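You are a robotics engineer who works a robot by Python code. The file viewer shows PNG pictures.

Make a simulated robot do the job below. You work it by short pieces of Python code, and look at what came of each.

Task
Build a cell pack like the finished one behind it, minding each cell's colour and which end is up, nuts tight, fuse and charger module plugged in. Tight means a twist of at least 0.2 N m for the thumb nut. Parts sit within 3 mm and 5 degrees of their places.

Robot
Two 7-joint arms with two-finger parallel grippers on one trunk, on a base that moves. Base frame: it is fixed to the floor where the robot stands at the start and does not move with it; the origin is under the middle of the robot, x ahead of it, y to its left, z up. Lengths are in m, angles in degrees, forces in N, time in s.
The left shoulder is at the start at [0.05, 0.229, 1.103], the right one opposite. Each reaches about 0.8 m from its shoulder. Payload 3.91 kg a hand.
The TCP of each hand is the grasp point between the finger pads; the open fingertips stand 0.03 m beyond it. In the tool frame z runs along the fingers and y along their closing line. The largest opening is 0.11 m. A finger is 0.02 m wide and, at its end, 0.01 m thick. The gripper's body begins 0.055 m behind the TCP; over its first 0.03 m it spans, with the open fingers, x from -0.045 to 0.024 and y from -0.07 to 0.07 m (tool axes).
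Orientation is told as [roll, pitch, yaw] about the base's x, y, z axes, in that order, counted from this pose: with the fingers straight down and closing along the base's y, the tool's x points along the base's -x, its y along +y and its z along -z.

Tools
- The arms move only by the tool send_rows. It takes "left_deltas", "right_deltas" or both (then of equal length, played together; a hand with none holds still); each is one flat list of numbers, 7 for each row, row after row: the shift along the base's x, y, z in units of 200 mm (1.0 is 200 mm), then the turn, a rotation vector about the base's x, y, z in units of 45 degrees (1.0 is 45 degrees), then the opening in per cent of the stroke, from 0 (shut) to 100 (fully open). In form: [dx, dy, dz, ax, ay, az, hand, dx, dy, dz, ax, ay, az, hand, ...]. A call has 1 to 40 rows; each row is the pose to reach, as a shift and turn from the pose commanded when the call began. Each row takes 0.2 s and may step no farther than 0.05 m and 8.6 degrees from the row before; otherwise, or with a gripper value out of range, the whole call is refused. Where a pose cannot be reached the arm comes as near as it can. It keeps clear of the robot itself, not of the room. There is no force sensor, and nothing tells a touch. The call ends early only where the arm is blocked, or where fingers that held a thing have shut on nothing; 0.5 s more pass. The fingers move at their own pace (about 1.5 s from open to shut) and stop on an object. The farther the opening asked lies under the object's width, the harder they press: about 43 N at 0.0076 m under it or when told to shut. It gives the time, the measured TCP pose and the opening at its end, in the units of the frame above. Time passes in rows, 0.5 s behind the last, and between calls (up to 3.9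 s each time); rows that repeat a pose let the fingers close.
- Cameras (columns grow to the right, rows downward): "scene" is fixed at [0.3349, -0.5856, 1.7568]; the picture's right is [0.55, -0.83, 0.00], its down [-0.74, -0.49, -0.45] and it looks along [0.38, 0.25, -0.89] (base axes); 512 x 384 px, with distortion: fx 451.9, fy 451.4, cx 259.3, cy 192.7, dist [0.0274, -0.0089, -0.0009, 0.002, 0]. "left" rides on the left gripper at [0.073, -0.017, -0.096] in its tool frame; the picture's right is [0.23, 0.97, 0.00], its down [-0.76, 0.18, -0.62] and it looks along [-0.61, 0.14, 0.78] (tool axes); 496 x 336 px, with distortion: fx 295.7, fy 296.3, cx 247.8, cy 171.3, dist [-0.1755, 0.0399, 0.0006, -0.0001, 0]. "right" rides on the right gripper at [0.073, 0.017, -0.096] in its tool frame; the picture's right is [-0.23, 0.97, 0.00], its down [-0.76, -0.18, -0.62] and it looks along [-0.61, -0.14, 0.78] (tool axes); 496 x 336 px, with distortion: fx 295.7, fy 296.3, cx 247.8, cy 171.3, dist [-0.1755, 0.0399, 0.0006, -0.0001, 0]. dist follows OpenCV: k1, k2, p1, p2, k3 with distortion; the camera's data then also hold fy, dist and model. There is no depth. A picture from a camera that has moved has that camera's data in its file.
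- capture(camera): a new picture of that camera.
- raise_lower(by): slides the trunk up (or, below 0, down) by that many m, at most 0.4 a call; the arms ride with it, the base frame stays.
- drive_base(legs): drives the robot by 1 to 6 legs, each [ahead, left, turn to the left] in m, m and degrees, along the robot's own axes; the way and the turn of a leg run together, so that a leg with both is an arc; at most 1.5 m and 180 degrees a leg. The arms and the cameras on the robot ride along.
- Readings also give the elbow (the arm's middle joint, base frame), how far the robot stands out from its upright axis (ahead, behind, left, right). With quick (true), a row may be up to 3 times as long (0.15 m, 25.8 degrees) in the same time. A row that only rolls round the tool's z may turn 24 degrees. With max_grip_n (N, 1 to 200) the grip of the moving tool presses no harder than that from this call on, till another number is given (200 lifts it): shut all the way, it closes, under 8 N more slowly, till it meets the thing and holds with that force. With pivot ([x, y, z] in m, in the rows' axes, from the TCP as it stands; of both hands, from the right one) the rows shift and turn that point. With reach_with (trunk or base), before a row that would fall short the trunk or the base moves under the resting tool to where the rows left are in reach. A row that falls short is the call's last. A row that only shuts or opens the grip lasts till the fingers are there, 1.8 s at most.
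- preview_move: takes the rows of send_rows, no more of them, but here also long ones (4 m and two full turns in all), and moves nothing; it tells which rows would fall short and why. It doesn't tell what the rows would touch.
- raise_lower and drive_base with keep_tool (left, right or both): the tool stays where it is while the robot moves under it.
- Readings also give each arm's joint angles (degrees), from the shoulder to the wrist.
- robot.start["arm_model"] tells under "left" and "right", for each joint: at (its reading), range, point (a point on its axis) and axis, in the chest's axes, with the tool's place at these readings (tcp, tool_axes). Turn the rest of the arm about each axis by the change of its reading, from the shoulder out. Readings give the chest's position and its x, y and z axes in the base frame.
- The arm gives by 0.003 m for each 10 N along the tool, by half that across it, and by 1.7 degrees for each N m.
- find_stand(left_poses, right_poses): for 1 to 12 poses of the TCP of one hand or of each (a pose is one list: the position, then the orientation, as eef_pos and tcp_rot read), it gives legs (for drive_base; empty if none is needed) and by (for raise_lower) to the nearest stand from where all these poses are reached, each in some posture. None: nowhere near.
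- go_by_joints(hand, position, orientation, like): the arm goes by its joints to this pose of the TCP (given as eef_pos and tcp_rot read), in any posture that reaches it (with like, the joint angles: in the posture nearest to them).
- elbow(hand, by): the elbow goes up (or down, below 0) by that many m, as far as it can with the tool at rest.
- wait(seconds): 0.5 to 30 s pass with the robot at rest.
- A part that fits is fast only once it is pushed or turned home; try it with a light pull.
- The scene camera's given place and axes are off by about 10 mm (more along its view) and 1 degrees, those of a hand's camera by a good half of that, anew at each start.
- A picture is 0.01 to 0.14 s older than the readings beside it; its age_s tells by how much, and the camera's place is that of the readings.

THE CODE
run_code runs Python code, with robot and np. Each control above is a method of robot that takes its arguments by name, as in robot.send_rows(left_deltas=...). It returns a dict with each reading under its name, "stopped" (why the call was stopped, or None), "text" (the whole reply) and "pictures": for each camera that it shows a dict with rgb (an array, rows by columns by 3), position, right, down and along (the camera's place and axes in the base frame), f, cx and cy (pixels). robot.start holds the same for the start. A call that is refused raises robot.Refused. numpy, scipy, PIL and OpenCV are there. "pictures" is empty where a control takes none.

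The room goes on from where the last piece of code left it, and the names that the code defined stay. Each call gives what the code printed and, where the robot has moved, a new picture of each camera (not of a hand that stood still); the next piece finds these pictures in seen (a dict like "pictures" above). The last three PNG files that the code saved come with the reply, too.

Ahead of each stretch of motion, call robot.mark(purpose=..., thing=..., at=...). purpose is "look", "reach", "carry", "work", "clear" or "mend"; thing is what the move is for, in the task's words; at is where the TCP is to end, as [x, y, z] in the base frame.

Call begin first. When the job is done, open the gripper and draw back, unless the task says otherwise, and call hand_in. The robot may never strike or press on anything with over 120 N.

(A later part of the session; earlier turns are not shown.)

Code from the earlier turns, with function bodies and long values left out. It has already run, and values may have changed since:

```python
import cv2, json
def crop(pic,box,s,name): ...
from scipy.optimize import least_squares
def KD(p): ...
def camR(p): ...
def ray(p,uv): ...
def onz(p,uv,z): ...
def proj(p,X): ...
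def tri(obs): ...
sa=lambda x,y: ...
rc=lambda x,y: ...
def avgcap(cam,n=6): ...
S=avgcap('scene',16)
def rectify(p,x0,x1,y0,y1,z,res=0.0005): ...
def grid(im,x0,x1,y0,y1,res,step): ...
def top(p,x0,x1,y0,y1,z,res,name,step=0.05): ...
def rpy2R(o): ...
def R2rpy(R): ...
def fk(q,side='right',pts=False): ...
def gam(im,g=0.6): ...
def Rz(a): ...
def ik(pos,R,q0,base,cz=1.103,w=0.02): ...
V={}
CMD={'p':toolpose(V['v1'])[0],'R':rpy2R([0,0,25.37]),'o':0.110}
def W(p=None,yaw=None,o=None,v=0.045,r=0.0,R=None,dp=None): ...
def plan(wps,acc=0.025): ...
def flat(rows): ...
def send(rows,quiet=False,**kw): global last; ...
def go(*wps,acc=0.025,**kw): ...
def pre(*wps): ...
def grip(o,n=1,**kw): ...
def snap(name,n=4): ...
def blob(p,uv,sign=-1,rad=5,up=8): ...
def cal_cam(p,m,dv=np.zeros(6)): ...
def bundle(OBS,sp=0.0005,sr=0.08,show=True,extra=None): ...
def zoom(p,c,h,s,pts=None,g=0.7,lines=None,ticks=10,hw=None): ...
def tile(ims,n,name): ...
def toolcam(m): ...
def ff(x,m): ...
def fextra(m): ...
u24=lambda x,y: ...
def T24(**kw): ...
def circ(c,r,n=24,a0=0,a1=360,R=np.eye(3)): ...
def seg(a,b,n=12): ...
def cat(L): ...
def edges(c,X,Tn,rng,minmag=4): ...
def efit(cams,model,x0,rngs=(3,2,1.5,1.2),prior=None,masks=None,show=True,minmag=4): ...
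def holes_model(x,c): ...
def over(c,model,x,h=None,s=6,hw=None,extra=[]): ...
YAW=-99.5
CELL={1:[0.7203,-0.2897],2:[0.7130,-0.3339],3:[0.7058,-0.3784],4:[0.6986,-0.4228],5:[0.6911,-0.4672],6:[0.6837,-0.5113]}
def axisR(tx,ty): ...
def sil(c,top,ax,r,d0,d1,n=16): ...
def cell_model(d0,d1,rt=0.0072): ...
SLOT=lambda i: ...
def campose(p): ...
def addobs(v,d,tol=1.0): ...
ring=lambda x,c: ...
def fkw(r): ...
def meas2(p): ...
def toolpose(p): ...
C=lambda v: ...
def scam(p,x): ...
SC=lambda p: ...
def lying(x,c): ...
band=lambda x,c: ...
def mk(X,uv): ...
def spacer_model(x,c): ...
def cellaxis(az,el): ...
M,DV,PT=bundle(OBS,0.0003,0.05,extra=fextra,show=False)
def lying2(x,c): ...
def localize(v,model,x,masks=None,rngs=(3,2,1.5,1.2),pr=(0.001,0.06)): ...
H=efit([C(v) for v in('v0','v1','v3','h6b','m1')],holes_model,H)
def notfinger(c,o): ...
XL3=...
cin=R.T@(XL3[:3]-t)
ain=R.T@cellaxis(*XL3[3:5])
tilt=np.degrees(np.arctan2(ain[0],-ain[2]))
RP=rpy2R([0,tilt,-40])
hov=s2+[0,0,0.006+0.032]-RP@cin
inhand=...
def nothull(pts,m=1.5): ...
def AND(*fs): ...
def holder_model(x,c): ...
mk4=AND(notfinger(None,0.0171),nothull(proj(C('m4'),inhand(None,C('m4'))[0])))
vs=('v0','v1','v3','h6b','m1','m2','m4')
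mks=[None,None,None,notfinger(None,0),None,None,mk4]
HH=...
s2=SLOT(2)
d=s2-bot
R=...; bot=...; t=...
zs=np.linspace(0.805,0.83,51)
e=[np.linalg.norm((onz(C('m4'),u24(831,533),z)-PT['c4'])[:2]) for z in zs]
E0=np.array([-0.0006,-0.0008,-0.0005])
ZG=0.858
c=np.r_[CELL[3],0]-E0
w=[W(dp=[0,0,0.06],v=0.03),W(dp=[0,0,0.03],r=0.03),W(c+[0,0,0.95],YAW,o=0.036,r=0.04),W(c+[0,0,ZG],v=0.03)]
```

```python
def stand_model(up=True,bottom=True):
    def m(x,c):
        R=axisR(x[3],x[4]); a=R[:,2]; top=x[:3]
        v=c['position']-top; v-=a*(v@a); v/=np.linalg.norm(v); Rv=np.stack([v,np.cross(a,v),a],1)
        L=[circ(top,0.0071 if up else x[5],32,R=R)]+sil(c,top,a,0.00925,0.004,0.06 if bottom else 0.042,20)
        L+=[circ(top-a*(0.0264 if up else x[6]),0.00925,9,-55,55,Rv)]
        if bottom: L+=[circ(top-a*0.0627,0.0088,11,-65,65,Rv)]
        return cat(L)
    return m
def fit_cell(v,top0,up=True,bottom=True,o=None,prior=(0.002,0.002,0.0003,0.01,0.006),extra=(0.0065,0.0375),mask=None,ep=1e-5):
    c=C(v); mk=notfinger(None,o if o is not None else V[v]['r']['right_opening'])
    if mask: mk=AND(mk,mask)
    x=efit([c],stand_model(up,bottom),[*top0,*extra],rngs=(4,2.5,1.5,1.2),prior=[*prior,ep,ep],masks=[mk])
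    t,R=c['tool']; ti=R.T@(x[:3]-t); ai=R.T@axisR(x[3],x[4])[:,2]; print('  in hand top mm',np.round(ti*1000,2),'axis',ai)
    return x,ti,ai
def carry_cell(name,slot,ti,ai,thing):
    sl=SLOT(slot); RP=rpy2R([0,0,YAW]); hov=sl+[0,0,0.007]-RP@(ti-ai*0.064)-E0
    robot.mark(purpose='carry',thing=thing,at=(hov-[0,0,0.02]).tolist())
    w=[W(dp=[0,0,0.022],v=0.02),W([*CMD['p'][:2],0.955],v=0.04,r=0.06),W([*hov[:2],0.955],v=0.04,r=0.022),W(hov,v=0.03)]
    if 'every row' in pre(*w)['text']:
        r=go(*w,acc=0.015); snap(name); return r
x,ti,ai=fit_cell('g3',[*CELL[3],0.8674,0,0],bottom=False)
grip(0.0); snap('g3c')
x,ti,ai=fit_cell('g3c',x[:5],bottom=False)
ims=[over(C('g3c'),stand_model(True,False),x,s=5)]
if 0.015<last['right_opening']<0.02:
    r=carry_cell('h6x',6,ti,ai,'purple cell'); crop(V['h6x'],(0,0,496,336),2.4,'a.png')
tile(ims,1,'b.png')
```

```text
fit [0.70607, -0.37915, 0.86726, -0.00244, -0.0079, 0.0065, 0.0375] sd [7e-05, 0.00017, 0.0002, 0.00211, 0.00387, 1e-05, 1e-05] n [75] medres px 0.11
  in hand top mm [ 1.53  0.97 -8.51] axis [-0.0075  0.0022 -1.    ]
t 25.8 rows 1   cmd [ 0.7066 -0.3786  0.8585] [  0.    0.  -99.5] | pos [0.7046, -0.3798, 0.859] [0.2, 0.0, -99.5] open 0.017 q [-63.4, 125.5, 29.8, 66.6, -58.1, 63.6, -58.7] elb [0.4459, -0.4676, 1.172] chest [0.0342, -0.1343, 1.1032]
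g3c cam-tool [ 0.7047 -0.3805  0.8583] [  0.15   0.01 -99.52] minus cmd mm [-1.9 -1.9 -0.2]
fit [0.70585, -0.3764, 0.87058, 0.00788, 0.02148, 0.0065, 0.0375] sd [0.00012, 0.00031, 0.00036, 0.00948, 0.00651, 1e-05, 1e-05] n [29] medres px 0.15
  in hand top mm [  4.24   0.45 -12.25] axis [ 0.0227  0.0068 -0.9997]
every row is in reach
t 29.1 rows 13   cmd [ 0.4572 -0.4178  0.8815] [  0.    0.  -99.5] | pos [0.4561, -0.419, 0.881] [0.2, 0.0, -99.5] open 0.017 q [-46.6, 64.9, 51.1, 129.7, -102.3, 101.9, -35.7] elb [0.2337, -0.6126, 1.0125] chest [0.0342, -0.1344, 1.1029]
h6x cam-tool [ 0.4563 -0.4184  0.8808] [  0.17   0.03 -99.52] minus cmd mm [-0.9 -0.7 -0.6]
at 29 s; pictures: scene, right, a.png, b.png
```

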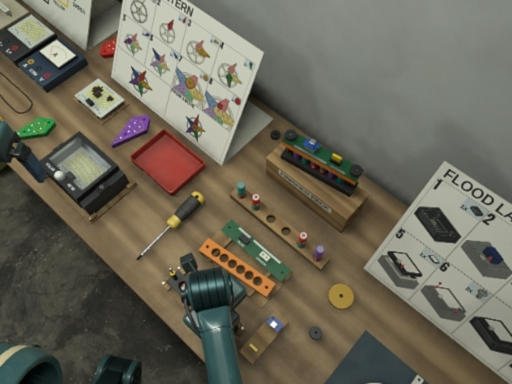

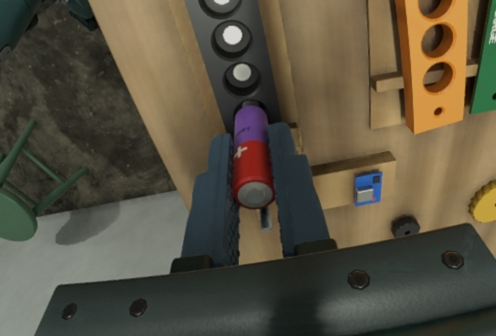

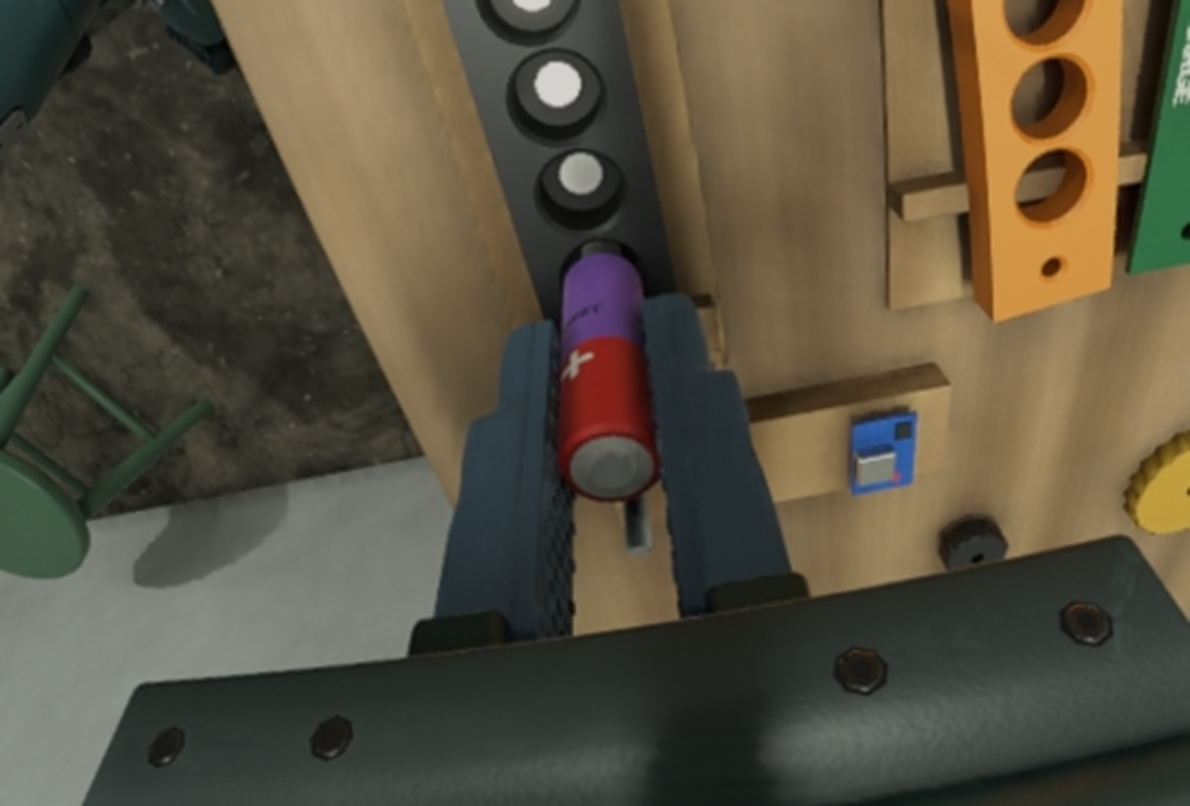

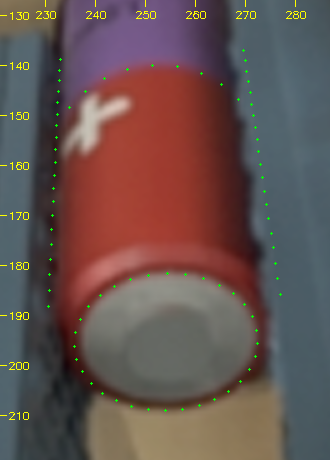

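```python
def efit(cams,model,x0,rngs=(3,2,1.5,1.2),prior=None,masks=None,show=True,minmag=4):
    x=np.array(x0,float)
    for rg in rngs:
        E=[]
        for i,c in enumerate(cams):
            X,Tn=model(x,c); e,n,ok=edges(c,X,Tn,rg,minmag)
            if masks and masks[i] is not None: ok&=masks[i](X,proj(c,X))
            E.append((e,n,ok))
        fs=1.0 if rg<2 else 2.0 if rg<3 else 4.0
        def raw(y): return np.concatenate([((proj(c,model(y,c)[0])-e)*n).sum(1)[ok]/0.35 for c,(e,n,ok) in zip(cams,E)])
        def f(y):
            r=raw(y); r=np.sign(r)*fs*np.sqrt(np.log1p((r/fs)**2))
            return r if prior is None else np.r_[r,(y-np.array(x0))/np.array(prior)]
        s=least_squares(f,x,x_scale='jac'); x=s.x
    sd=np.sqrt(np.diag(np.linalg.pinv(s.jac.T@s.jac)))
    efit.med=np.median(np.abs(raw(x)))*0.35
    if show: print('fit',np.round(x,5).tolist(),'sd',np.round(sd,5).tolist(),'n',[int(e[2].sum()) for e in E],'medres px',round(efit.med,2))
    efit.E=E
    return x
def notfinger(c,o,sides=(1,-1),gap=0.0003):
    tc=toolcam(M); poly=[cv2.convexHull(proj(tc,[[sx*0.0102,s*(o/2+gap+ty),z] for sx in(1,-1) for ty in(0,0.016) for z in(0.0305,-0.04)]).astype(np.float32)) for s in sides]
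    return lambda X,uv:np.array([all(cv2.pointPolygonTest(P_,(float(a),float(b)),True)<-1.0 for P_ in poly) and b<283-0.14*a for a,b in uv])
def fit_cell(v,top0,up=True,bottom=True,prior=(0.001,0.001,0.0002,0.01,0.006),extra=(0.0065,0.0375),mask=None,ep=1e-5):
    c=C(v); mk=notfinger(None,V[v]['r']['right_opening'],(1,))
    if mask: mk=AND(mk,mask)
    x=efit([c],stand_model(up,bottom),[*top0,*extra],rngs=(3,2,1.5,1.2),prior=[*prior,ep,ep],masks=[mk])
    t,R=c['tool']; ti=R.T@(x[:3]-t); ai=R.T@axisR(x[3],x[4])[:,2]; print('  in hand top mm',np.round(ti*1000,2),'axis',ai)
    return x,ti,ai
FILLED=[2]
def cyl_pts(top,ax,r,L): return np.vstack([circ(top,r,16)[0],circ(top-ax*L,r,16)[0]])
def infront(c,X): return X[((X-c['position'])@c['along'])/np.linalg.norm(X-c['position'],axis=1)>0.6]
def holder_mask(v,held=None):
    c=C(v); ms=[notfinger(None,V[v]['r']['right_opening'])]
    for k in FILLED:
        X=infront(c,cyl_pts(SLOT(k)+[0,0,0.052],np.array([0,0,1.]),0.0098,0.053))
        if len(X)>2: ms.append(nothull(proj(c,X)))
    if held is not None: ms.append(nothull(proj(c,held)))
    return AND(*ms)
def held_check(v,slot,ti,ai,up=True,bottom=True,extra=(0.0065,0.0375)):
    t,R=C(v)['tool']; localize(v,holder_model,HH,masks=[holder_mask(v,cyl_pts(t+R@ti,R@ai,0.0098,0.065))],pr=(0.0004,0.04))
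    c=C(v); t,R=c['tool']; a=R@ai
    ms=[nothull(proj(c,cyl_pts(SLOT(k)+[0,0,0.052],np.array([0,0,1.]),0.0098,0.053))) for k in FILLED if slot-3<k<slot]
    if slot==1: ms.append(nothull(proj(c,cyl_pts(SLOT(-0.045)+[0,0,0.067],np.array([0,0,1.]),0.005,0.066))))
    x,ti,ai=fit_cell(v,[*(t+R@ti),a[0],a[1]],up,bottom,prior=(0.0006,0.0006,0.0002,0.005,0.004),extra=extra,mask=AND(*ms) if ms else None)
    bot=t+R@(ti-ai*0.064); print('bottom-slot mm',np.round((bot-SLOT(slot))*1000,2),'top z',round(x[2],4))
    tile([over(c,stand_model(up,bottom),x,s=5),over(c,holder_model,HH,s=3)],2,'b.png')
    return bot,ti,ai
x,ti,ai=fit_cell('g3',[*CELL[3],0.8674,0,0],bottom=False)
ti[1]=0.0002; ai[1]=0
bot,ti,ai=held_check('h6x',6,ti,ai)
```

```text
fit [0.7061, -0.37908, 0.86733, -0.00177, -0.00545, 0.0065, 0.0375] sd [6e-05, 0.00013, 0.00015, 0.00201, 0.00327, 1e-05, 1e-05] n [76] medres px 0.12
  in hand top mm [ 1.6   0.98 -8.58] axis [-0.005   0.0024 -1.    ]
h6x loc mm [-0.21 -0.11 -0.14] deg [-0.01 -0.02 -0.03] n 79
fit [0.45635, -0.4173, 0.8892, -0.00451, -0.00885, 0.0065, 0.0375] sd [6e-05, 0.00013, 0.00016, 0.00136, 0.00182, 1e-05, 1e-05] n [68] medres px 0.15
  in hand top mm [ 1.3   0.1  -8.49] axis [-0.009   0.0003 -1.    ]
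bottom-slot mm [-0.41 -0.88  2.98] top z 0.8892
at 29 s; pictures: b.png
```

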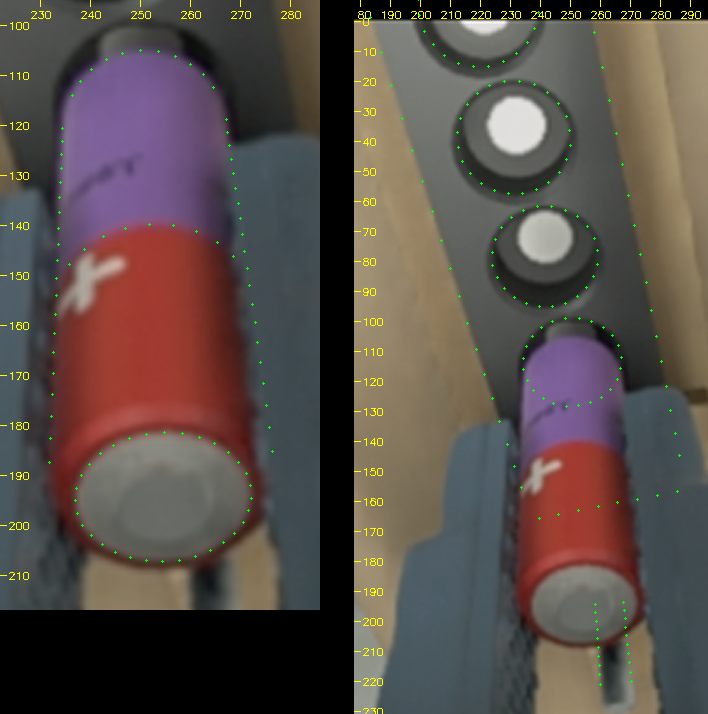

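```python
def insert_cell(v,slot,bot,ti,ai,up=True,extra=(0.0065,0.0375)):
    d=SLOT(slot)-bot; h=max(0.0005,-d[2]-0.003)
    r=go(W(dp=[d[0],d[1],-h],v=0.005),W(dp=[0,0,0.8088-bot[2]+h],v=0.007))
    snap(v); b,ti2,ai2=held_check(v,slot,ti,ai,up,bottom=False,extra=extra)
    ok=(not r['stopped']) and b[2]<0.8112 and abs(ti2[2]-ti[2])<0.001 and efit.med<0.4
    print('seated' if ok else 'NOT SEATED'); return ok
def next_cell(k,slot_done,thing0,thing):
    FILLED.append(slot_done)
    robot.mark(purpose='clear',thing=thing0,at=(CMD['p']+[0,0,0.07]).tolist())
    grip(0.035,quiet=True)
    c=np.r_[CELL[k],0]-E1
    w=[W([*CMD['p'][:2],0.92],v=0.035),W([*CMD['p'][:2],0.945],r=0.025),W(c+[0,0,0.945],r=0.04),W(c+[0,0,ZG],v=0.03)]
    if 'every row' in pre(*w)['text']:
        robot.mark(purpose='reach',thing=thing,at=[*CELL[k],ZG])
        go(*w,acc=0.02); p=snap('g%d'%k); crop(p,(0,0,496,336),2.4,'a.png')
E1=np.array([-0.0015,-0.0015,0.0])
if insert_cell('i6',6,bot,ti,ai): next_cell(5,6,'purple cell','teal cell')
```

```text
t 30.0 rows 3   cmd [ 0.4576 -0.4169  0.8651] [  0.    0.  -99.5] | pos [0.457, -0.417, 0.8655] [0.2, 0.0, -99.5] open 0.017 q [-47.2, 64.6, 48.2, 129.1, -104.5, 99.0, -36.0] elb [0.2302, -0.6117, 1.0117] chest [0.034, -0.1343, 1.1029]
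i6 cam-tool [ 0.4561 -0.417   0.8653] [  0.17   0.01 -99.48] minus cmd mm [-1.5 -0.1  0.3]
i6 loc mm [ 0.9  -0.16 -0.43] deg [-0.02 -0.04 -0.05] n 74
fit [0.45718, -0.416, 0.87325, -0.00707, -0.00717, 0.0065, 0.0375] sd [6e-05, 0.00013, 0.00016, 0.00227, 0.00281, 1e-05, 1e-05] n [56] medres px 0.09
  in hand top mm [ 1.18  0.07 -8.37] axis [-0.0083 -0.0021 -1.    ]
bottom-slot mm [  0.58   0.31 -12.97] top z 0.8733
seated
every row is in reach
t 33.7 rows 12   cmd [ 0.6928 -0.4664  0.858 ] [  0.    0.  -99.5] | pos [0.6919, -0.4686, 0.8576] [0.2, 0.0, -99.5] open 0.0351 q [-58.4, 116.4, 25.2, 65.0, -60.1, 65.0, -68.2] elb [0.4166, -0.5108, 1.1658] chest [0.0342, -0.1343, 1.1032]
g5 cam-tool [ 0.6919 -0.4676  0.8571] [  0.23   0.06 -99.49] minus cmd mm [-0.9 -1.2 -0.9]
at 34 s; pictures: scene, right, b.png, a.png
```

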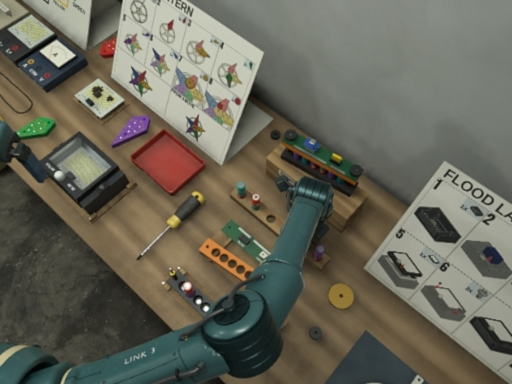

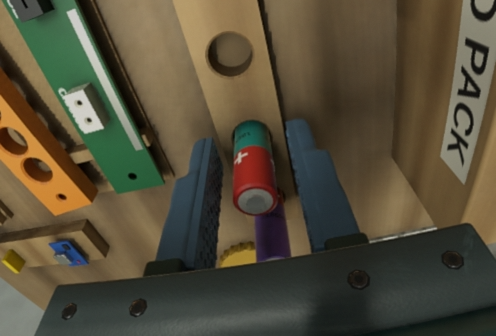

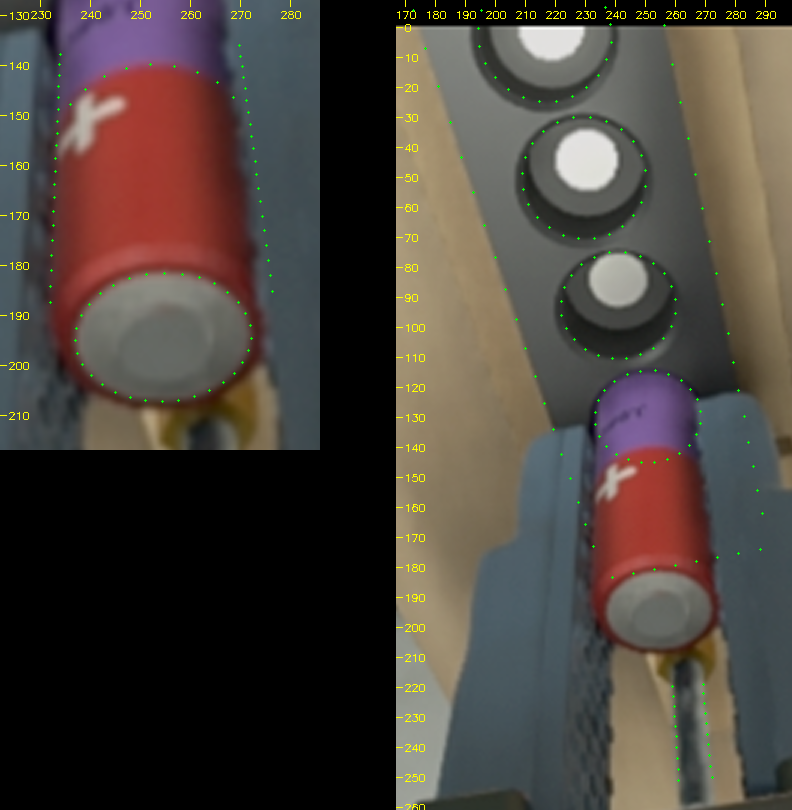

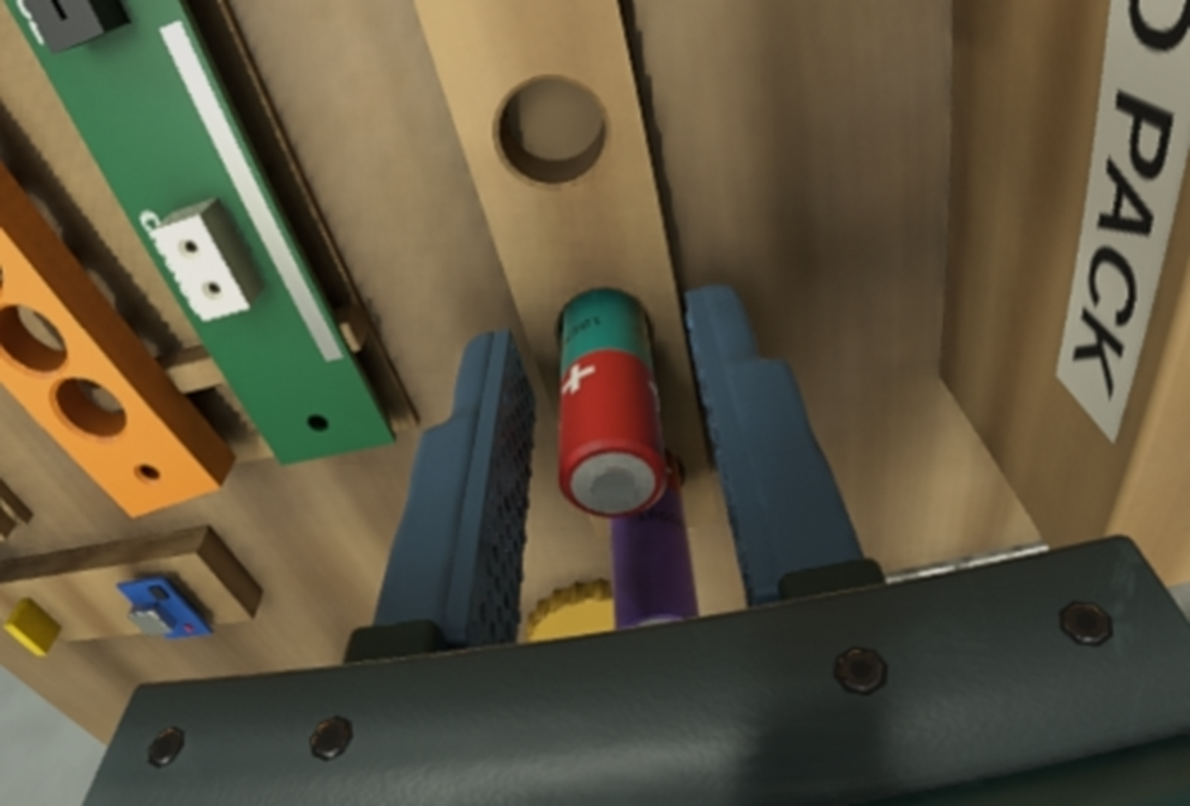

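```python
E0=np.array([-0.0007,-0.0005,-0.0004])
def do_cell(k,slot,thing,up=True,extra=(0.0065,0.0375),ztop=0.8674):
    x,ti,ai=fit_cell('g%d'%k,[*CELL[k],ztop,0,0],up,bottom=False,extra=extra)
    if efit.med>0.35 or abs(ti[1])>0.002: print('check grasp'); return False
    grip(0.0,quiet=True)
    if not 0.015<last['right_opening']<0.02: print('odd opening',last['right_opening']); return False
    ti[1]=0.0001; ai[1]=0
    r=carry_cell('hv%d'%slot,slot,ti,ai,thing)
    if r is None or r['stopped']: return False
    bot,ti,ai=held_check('hv%d'%slot,slot,ti,ai,up,extra=extra); do_cell.st=(bot,ti,ai)
    crop(V['hv%d'%slot],(100,0,400,260),2.5,'c.png')
    if efit.med>0.35 or np.linalg.norm((bot-SLOT(slot))[:2])>0.002: print('check hover'); return False
    return insert_cell('i%d'%slot,slot,bot,ti,ai,up,extra)
if do_cell(5,5,'teal cell'): next_cell(6,5,'teal cell','purple cell')
```

```text
fit [0.69165, -0.46804, 0.86749, -0.00418, -0.00986, 0.0065, 0.0375] sd [6e-05, 0.00013, 0.00014, 0.00201, 0.00337, 1e-05, 1e-05] n [78] medres px 0.13
  in hand top mm [ -0.45  -0.14 -10.43] axis [-0.0093  0.0015 -1.    ]
every row is in reach
t 37.5 rows 13   cmd [ 0.4613 -0.3938  0.8832] [  0.    0.  -99.5] | pos [0.4598, -0.3955, 0.8813] [-0.1, 0.2, -99.5] open 0.0171 q [-43.6, 69.4, 46.0, 130.2, -100.9, 99.8, -30.4] elb [0.2562, -0.6087, 1.0241] chest [0.0342, -0.1344, 1.1032]
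hv5 cam-tool [ 0.4601 -0.3949  0.8813] [ -0.12   0.16 -99.49] minus cmd mm [-1.2 -1.2 -1.9]
hv5 loc mm [ 0.16 -0.08  0.36] deg [-0.   -0.01 -0.01] n 69
fit [0.4603, -0.3954, 0.89191, -0.00079, -0.01193, 0.0065, 0.0375] sd [7e-05, 0.00014, 0.00017, 0.0015, 0.0018, 1e-05, 1e-05] n [57] medres px 0.14
  in hand top mm [ -0.34   0.12 -10.3 ] axis [-0.0091 -0.0008 -1.    ]
bottom-slot mm [-0.33 -0.49  5.69] top z 0.8919
t 38.6 rows 4   cmd [ 0.4616 -0.3933  0.8641] [  0.    0.  -99.5] | pos [0.4613, -0.395, 0.8629] [-0.1, 0.2, -99.5] open 0.0171 q [-44.4, 69.1, 42.9, 129.5, -103.4, 96.7, -30.8] elb [0.2542, -0.6123, 1.0217] chest [0.0341, -0.1343, 1.1032]
i5 cam-tool [ 0.4607 -0.3945  0.8629] [ -0.13   0.16 -99.54] minus cmd mm [-0.9 -1.2 -1.2]
i5 loc mm [-0.05  0.29  0.26] deg [0. 0. 0.] n 43
fit [0.46071, -0.39465, 0.87336, -0.00594, -0.01214, 0.0065, 0.0375] sd [7e-05, 0.00014, 0.00016, 0.00236, 0.00281, 1e-05, 1e-05] n [58] medres px 0.13
  in hand top mm [ -0.42   0.09 -10.19] axis [-0.0101 -0.0061 -0.9999]
bottom-slot mm [  0.4    0.28 -12.86] top z 0.8734
seated
every row is in reach
t 42.1 rows 12   cmd [ 0.6852 -0.5101  0.858 ] [  0.    0.  -99.5] | pos [0.6849, -0.5117, 0.8572] [-0.1, 0.2, -99.5] open 0.0354 q [-58.0, 111.9, 26.2, 61.7, -61.9, 67.5, -73.8] elb [0.4024, -0.5288, 1.154] chest [0.0342, -0.1343, 1.1032]
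g6 cam-tool [ 0.6847 -0.511   0.8563] [ -0.13   0.15 -99.48] minus cmd mm [-0.5 -1.  -1.7]
at 42 s; pictures: scene, right, c.png, b.png, a.png
```

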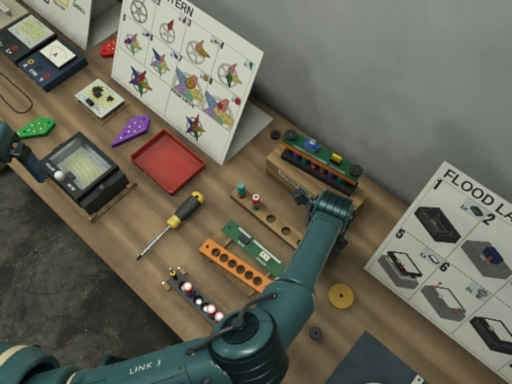

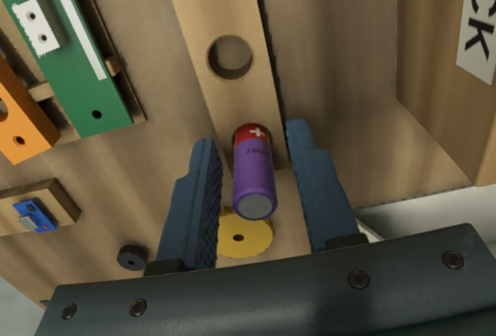

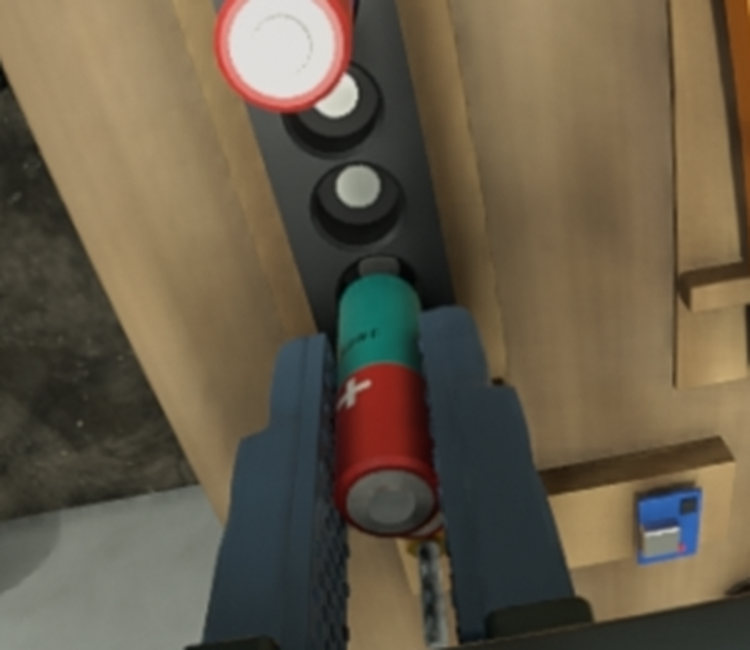

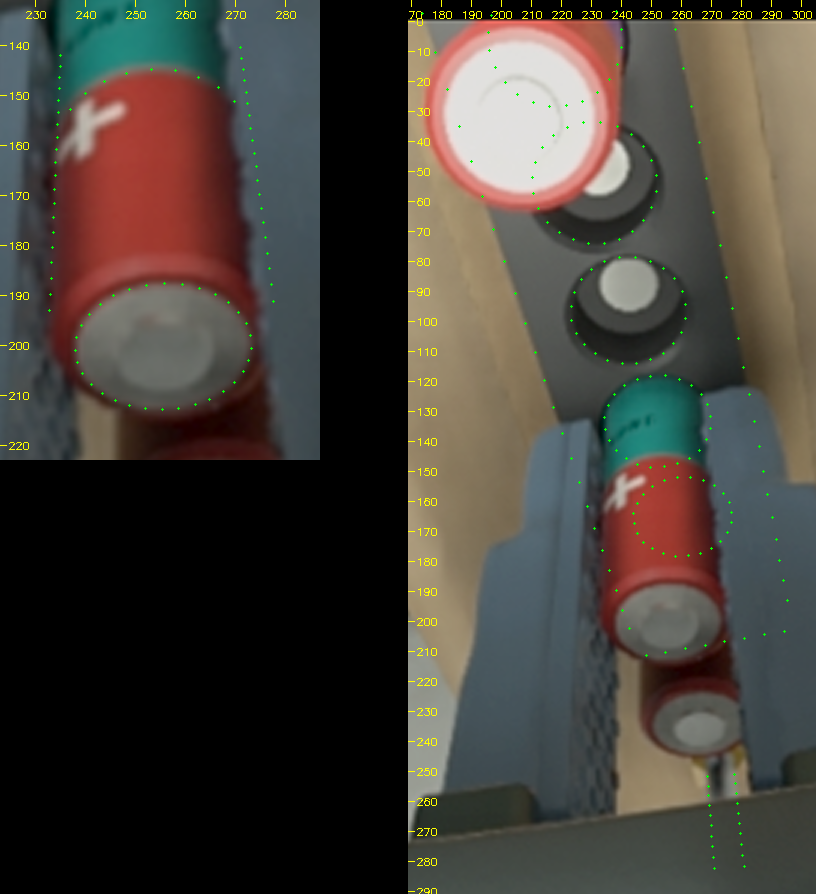

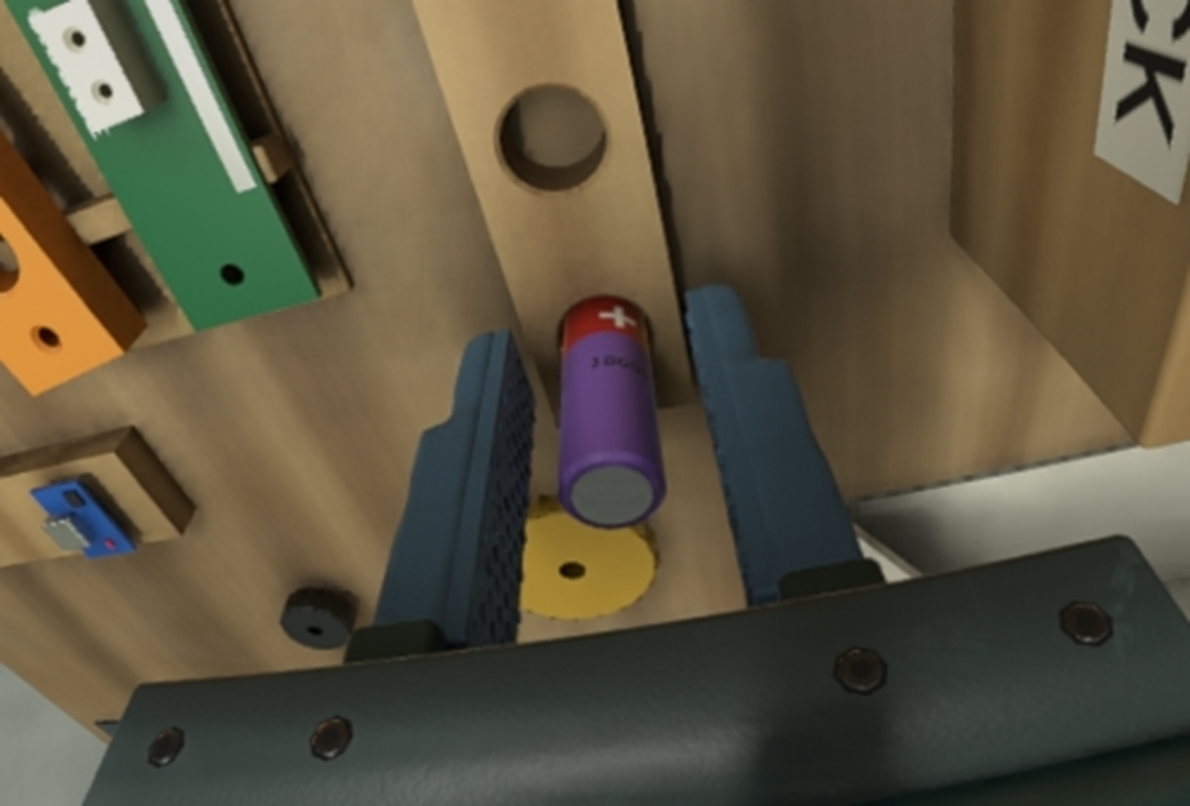

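```python
x,ti,ai=fit_cell('g6',[*CELL[6],0.8682,0,0],False,bottom=False,extra=(0.007,0.0376),ep=0.001)
EX=tuple(x[5:7]); tile([over(C('g6'),stand_model(False,False),x,s=5)],1,'d.png')
def insert_cell(v,slot,bot,ti,ai,up=True,extra=(0.0065,0.0375)):
    d=SLOT(slot)-bot; h=max(0.0005,-d[2]-0.003); zb=0.8088+(0 if up else 0.0007)
    r=go(W(dp=[d[0],d[1],-h],v=0.005),W(dp=[0,0,zb-bot[2]+h],v=0.007))
    snap(v); b,ti2,ai2=held_check(v,slot,ti,ai,up,bottom=False,extra=extra)
    ok=(not r['stopped']) and b[2]<zb+0.0024 and abs(ti2[2]-ti[2])<0.001 and efit.med<0.4
    print('seated' if ok else 'NOT SEATED'); return ok
E0=np.array([-0.0009,-0.0009,-0.001]); E1=np.array([-0.001,-0.0013,-0.0008])
if do_cell(6,4,'purple cell',False,EX,0.8682): next_cell(1,4,'purple cell','teal cell')
```

```text
fit [0.68376, -0.51275, 0.86821, -6e-05, -0.00191, 0.00682, 0.03698] sd [7e-05, 0.00016, 0.00017, 0.00249, 0.0048, 4e-05, 0.0003] n [81] medres px 0.17
  in hand top mm [ -1.81  -0.66 -11.91] axis [ 0.0008 -0.0021 -1.    ]
fit [0.68376, -0.51276, 0.86821, -6e-05, -0.00182, 0.00682, 0.03698] sd [6e-05, 0.00014, 0.00015, 0.00196, 0.0027, 1e-05, 1e-05] n [81] medres px 0.16
  in hand top mm [ -1.82  -0.66 -11.9 ] axis [ 0.0009 -0.0021 -1.    ]
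every row is in reach
t 45.9 rows 13   cmd [ 0.4654 -0.3697  0.8823] [  0.    0.  -99.5] | pos [0.465, -0.3698, 0.8818] [-0.1, 0.2, -99.5] open 0.0171 q [-33.5, 72.7, 35.1, 130.5, -100.6, 99.4, -25.2] elb [0.2817, -0.6051, 1.0252] chest [0.0342, -0.1343, 1.1029]
hv4 cam-tool [ 0.4644 -0.3699  0.8819] [ -0.14   0.19 -99.49] minus cmd mm [-1.  -0.3 -0.4]
hv4 loc mm [-0.13  0.41  0.19] deg [0. 0. 0.] n 41
fit [0.46419, -0.37114, 0.89408, 0.00297, -0.00975, 0.00682, 0.03698] sd [6e-05, 0.00014, 0.00015, 0.00157, 0.00187, 1e-05, 1e-05] n [66] medres px 0.1
  in hand top mm [ -1.57   0.11 -11.98] axis [-0.0058  0.0021 -1.    ]
bottom-slot mm [-0.31  1.93  7.86] top z 0.8941
t 47.0 rows 4   cmd [ 0.4657 -0.3716  0.8617] [  0.    0.  -99.5] | pos [0.4643, -0.3723, 0.8633] [-0.2, 0.3, -99.5] open 0.0171 q [-34.7, 71.7, 32.6, 129.6, -103.4, 96.6, -26.5] elb [0.2778, -0.6037, 1.0231] chest [0.0338, -0.134, 1.103]
i4 cam-tool [ 0.4636 -0.3719  0.8628] [ -0.24   0.32 -99.46] minus cmd mm [-2.1 -0.3  1. ]
i4 loc mm [ 1.04 -0.42 -0.16] deg [-0.   -0.01 -0.01] n 28
fit [0.46452, -0.37406, 0.87449, 0.0022, -0.00788, 0.00682, 0.03698] sd [6e-05, 0.00014, 0.00015, 0.00255, 0.00247, 1e-05, 1e-05] n [56] medres px 0.1
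  in hand top mm [ -1.71   0.09 -11.88] axis [-0.0019 -0.0006 -1.    ]
bottom-slot mm [  0.07  -1.11 -11.73] top z 0.8745
seated
every row is in reach
t 50.7 rows 12   cmd [ 0.7223 -0.2892  0.8588] [  0.    0.  -99.5] | pos [0.7213, -0.2901, 0.8597] [0.2, 0.0, -99.5] open 0.035 q [-66.4, 141.7, 23.8, 61.3, -43.6, 60.1, -56.4] elb [0.4734, -0.3866, 1.1885] chest [0.0342, -0.1343, 1.1032]
g1 cam-tool [ 0.7211 -0.2897  0.8591] [  0.14  -0.02 -99.44] minus cmd mm [-1.3 -0.5  0.3]
at 51 s; pictures: scene, right, c.png, b.png, a.png
```

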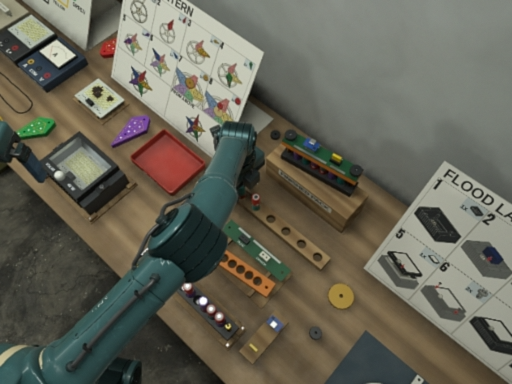

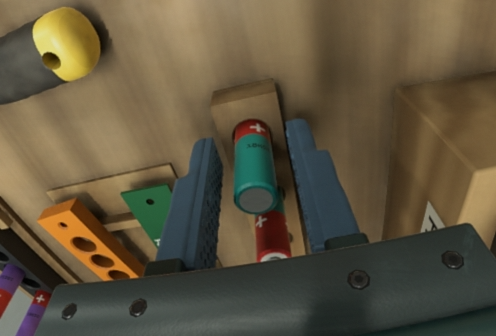

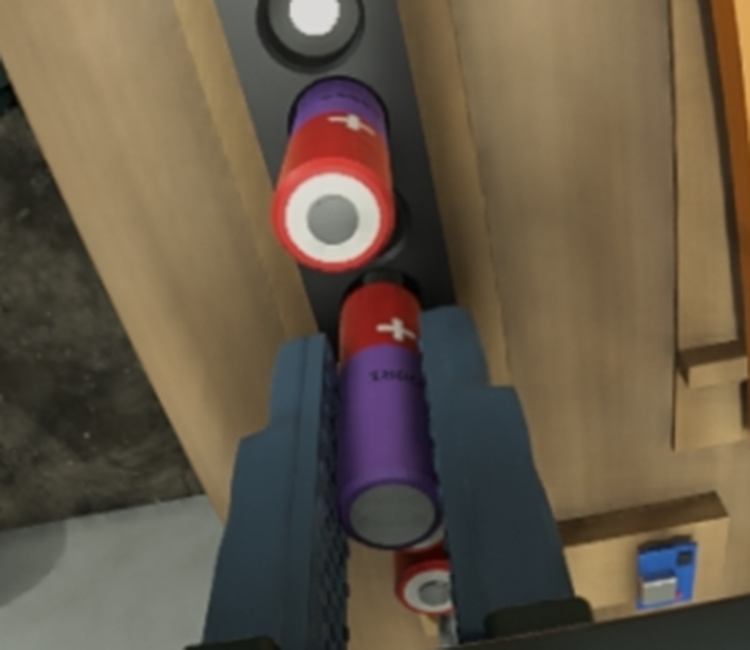

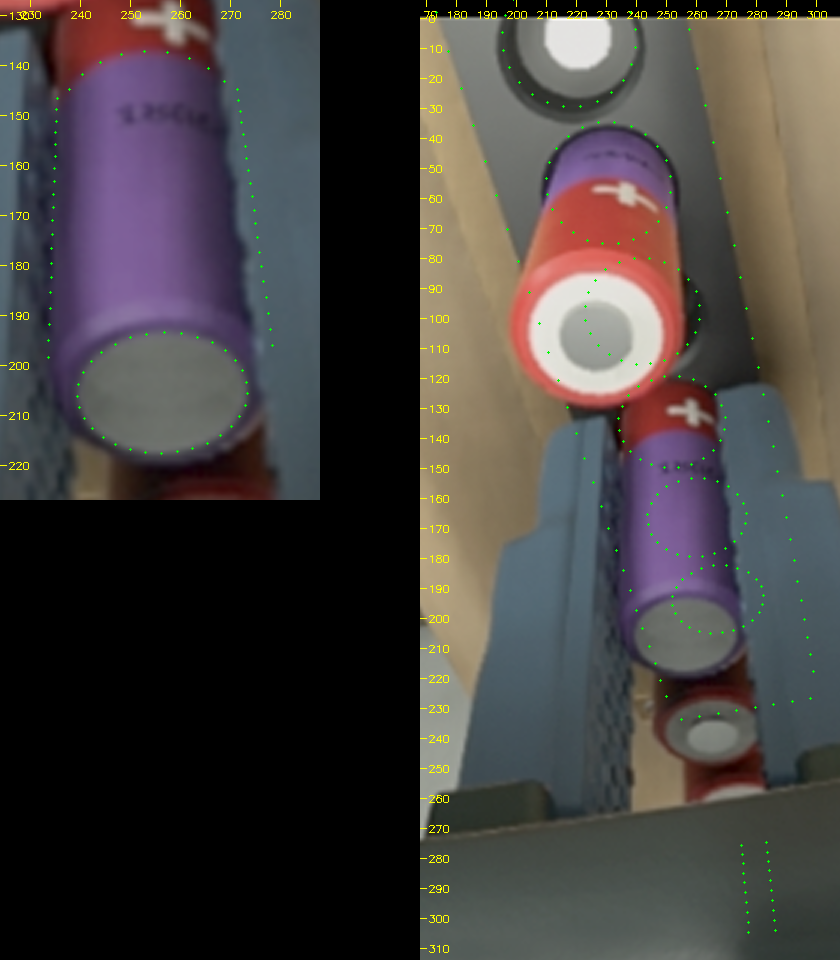

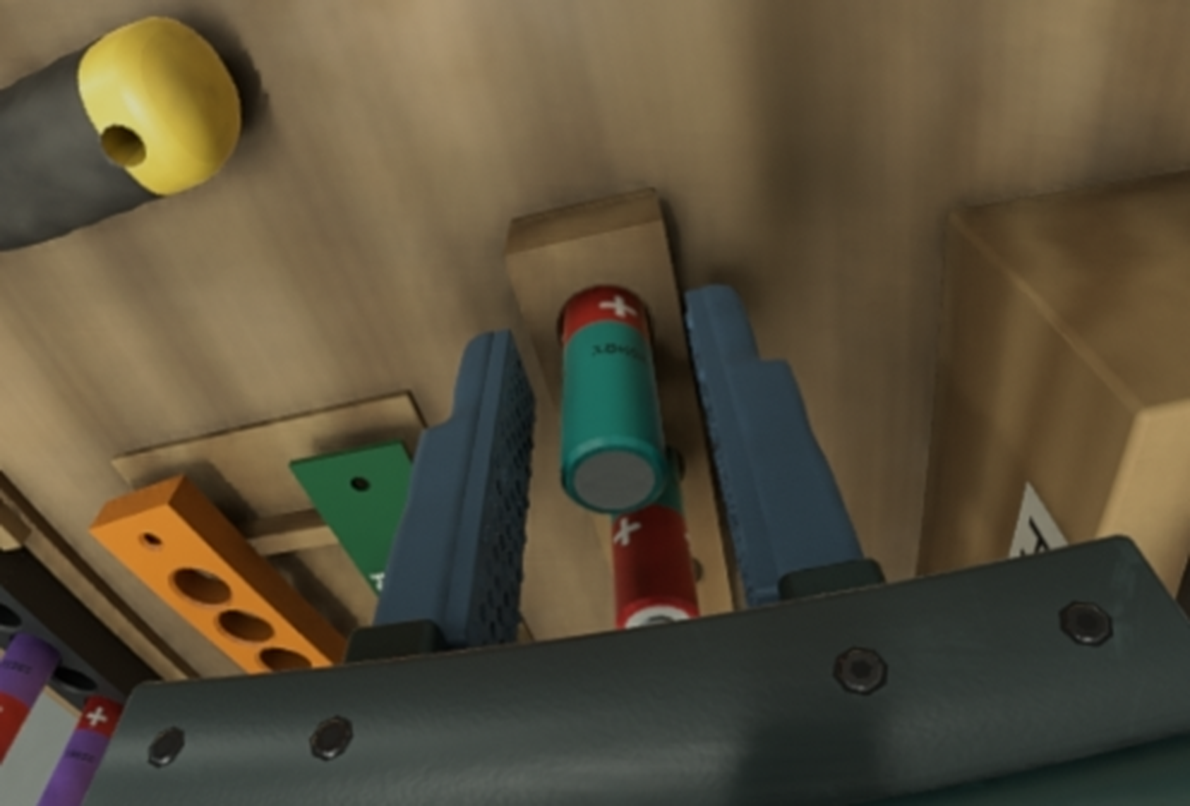

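```python
if do_cell(1,3,'teal cell',False,EX,0.8682): next_cell(2,3,'teal cell','teal cell')
```

```text
fit [0.72092, -0.29061, 0.86831, -0.00023, -0.00081, 0.00682, 0.03698] sd [6e-05, 0.00013, 0.00015, 0.00187, 0.00272, 1e-05, 1e-05] n [81] medres px 0.1
  in hand top mm [-0.96  0.03 -9.25] axis [-0.0012  0.0023 -1.    ]
every row is in reach
t 54.4 rows 13   cmd [ 0.4689 -0.349   0.885 ] [  0.    0.  -99.5] | pos [0.468, -0.3503, 0.8851] [0.2, 0.0, -99.4] open 0.017 q [-9.1, 125.8, -17.5, 130.7, -75.9, 47.6, -22.7] elb [0.3302, -0.5302, 1.2743] chest [0.0347, -0.1351, 1.1024]
hv3 cam-tool [ 0.4675 -0.3494  0.8847] [  0.14  -0.02 -99.39] minus cmd mm [-1.3 -0.5 -0.2]
hv3 loc mm [0.3  0.65 0.39] deg [-0.03 -0.04  0.02] n 62
fit [0.46766, -0.3497, 0.89444, -0.00415, 0.00145, 0.00682, 0.03698] sd [7e-05, 0.00016, 0.00017, 0.00309, 0.00349, 1e-05, 1e-05] n [42] medres px 0.09
  in hand top mm [-0.95 -0.01 -9.32] axis [-0.     -0.0012 -1.    ]
bottom-slot mm [-0.02  0.96  8.22] top z 0.8944
t 55.5 rows 4   cmd [ 0.4689 -0.3499  0.864 ] [  0.    0.  -99.5] | pos [0.469, -0.3506, 0.8651] [0.1, -0.1, -99.5] open 0.017 q [-13.9, 124.3, -16.5, 129.9, -79.9, 45.5, -20.2] elb [0.3436, -0.5256, 1.2619] chest [0.0344, -0.1352, 1.1025]
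i3 cam-tool [ 0.4681 -0.3505  0.8647] [  0.01  -0.11 -99.48] minus cmd mm [-0.8 -0.6  0.6]
i3 loc mm [0.1  0.74 0.28] deg [-0.02 -0.03  0.02] n 50
fit [0.46803, -0.35061, 0.87435, -0.00143, 0.00406, 0.00682, 0.03698] sd [7e-05, 0.00016, 0.00017, 0.00436, 0.00364, 1e-05, 1e-05] n [37] medres px 0.09
  in hand top mm [-0.88 -0.02 -9.4 ] axis [ 0.0015 -0.0013 -1.    ]
bottom-slot mm [  0.18  -0.12 -11.87] top z 0.8744
seated
every row is in reach
t 59.1 rows 12   cmd [ 0.7142 -0.3336  0.8588] [  0.    0.  -99.5] | pos [0.713, -0.3343, 0.8584] [0.0, -0.1, -99.5] open 0.0352 q [-63.3, 136.0, 21.7, 64.6, -46.1, 59.5, -58.8] elb [0.4595, -0.4181, 1.1887] chest [0.0346, -0.1352, 1.1026]
g2 cam-tool [ 0.7132 -0.3335  0.8576] [  0.03  -0.06 -99.52] minus cmd mm [-1.   0.1 -1.2]
at 59 s; pictures: scene, right, c.png, b.png, a.png
```

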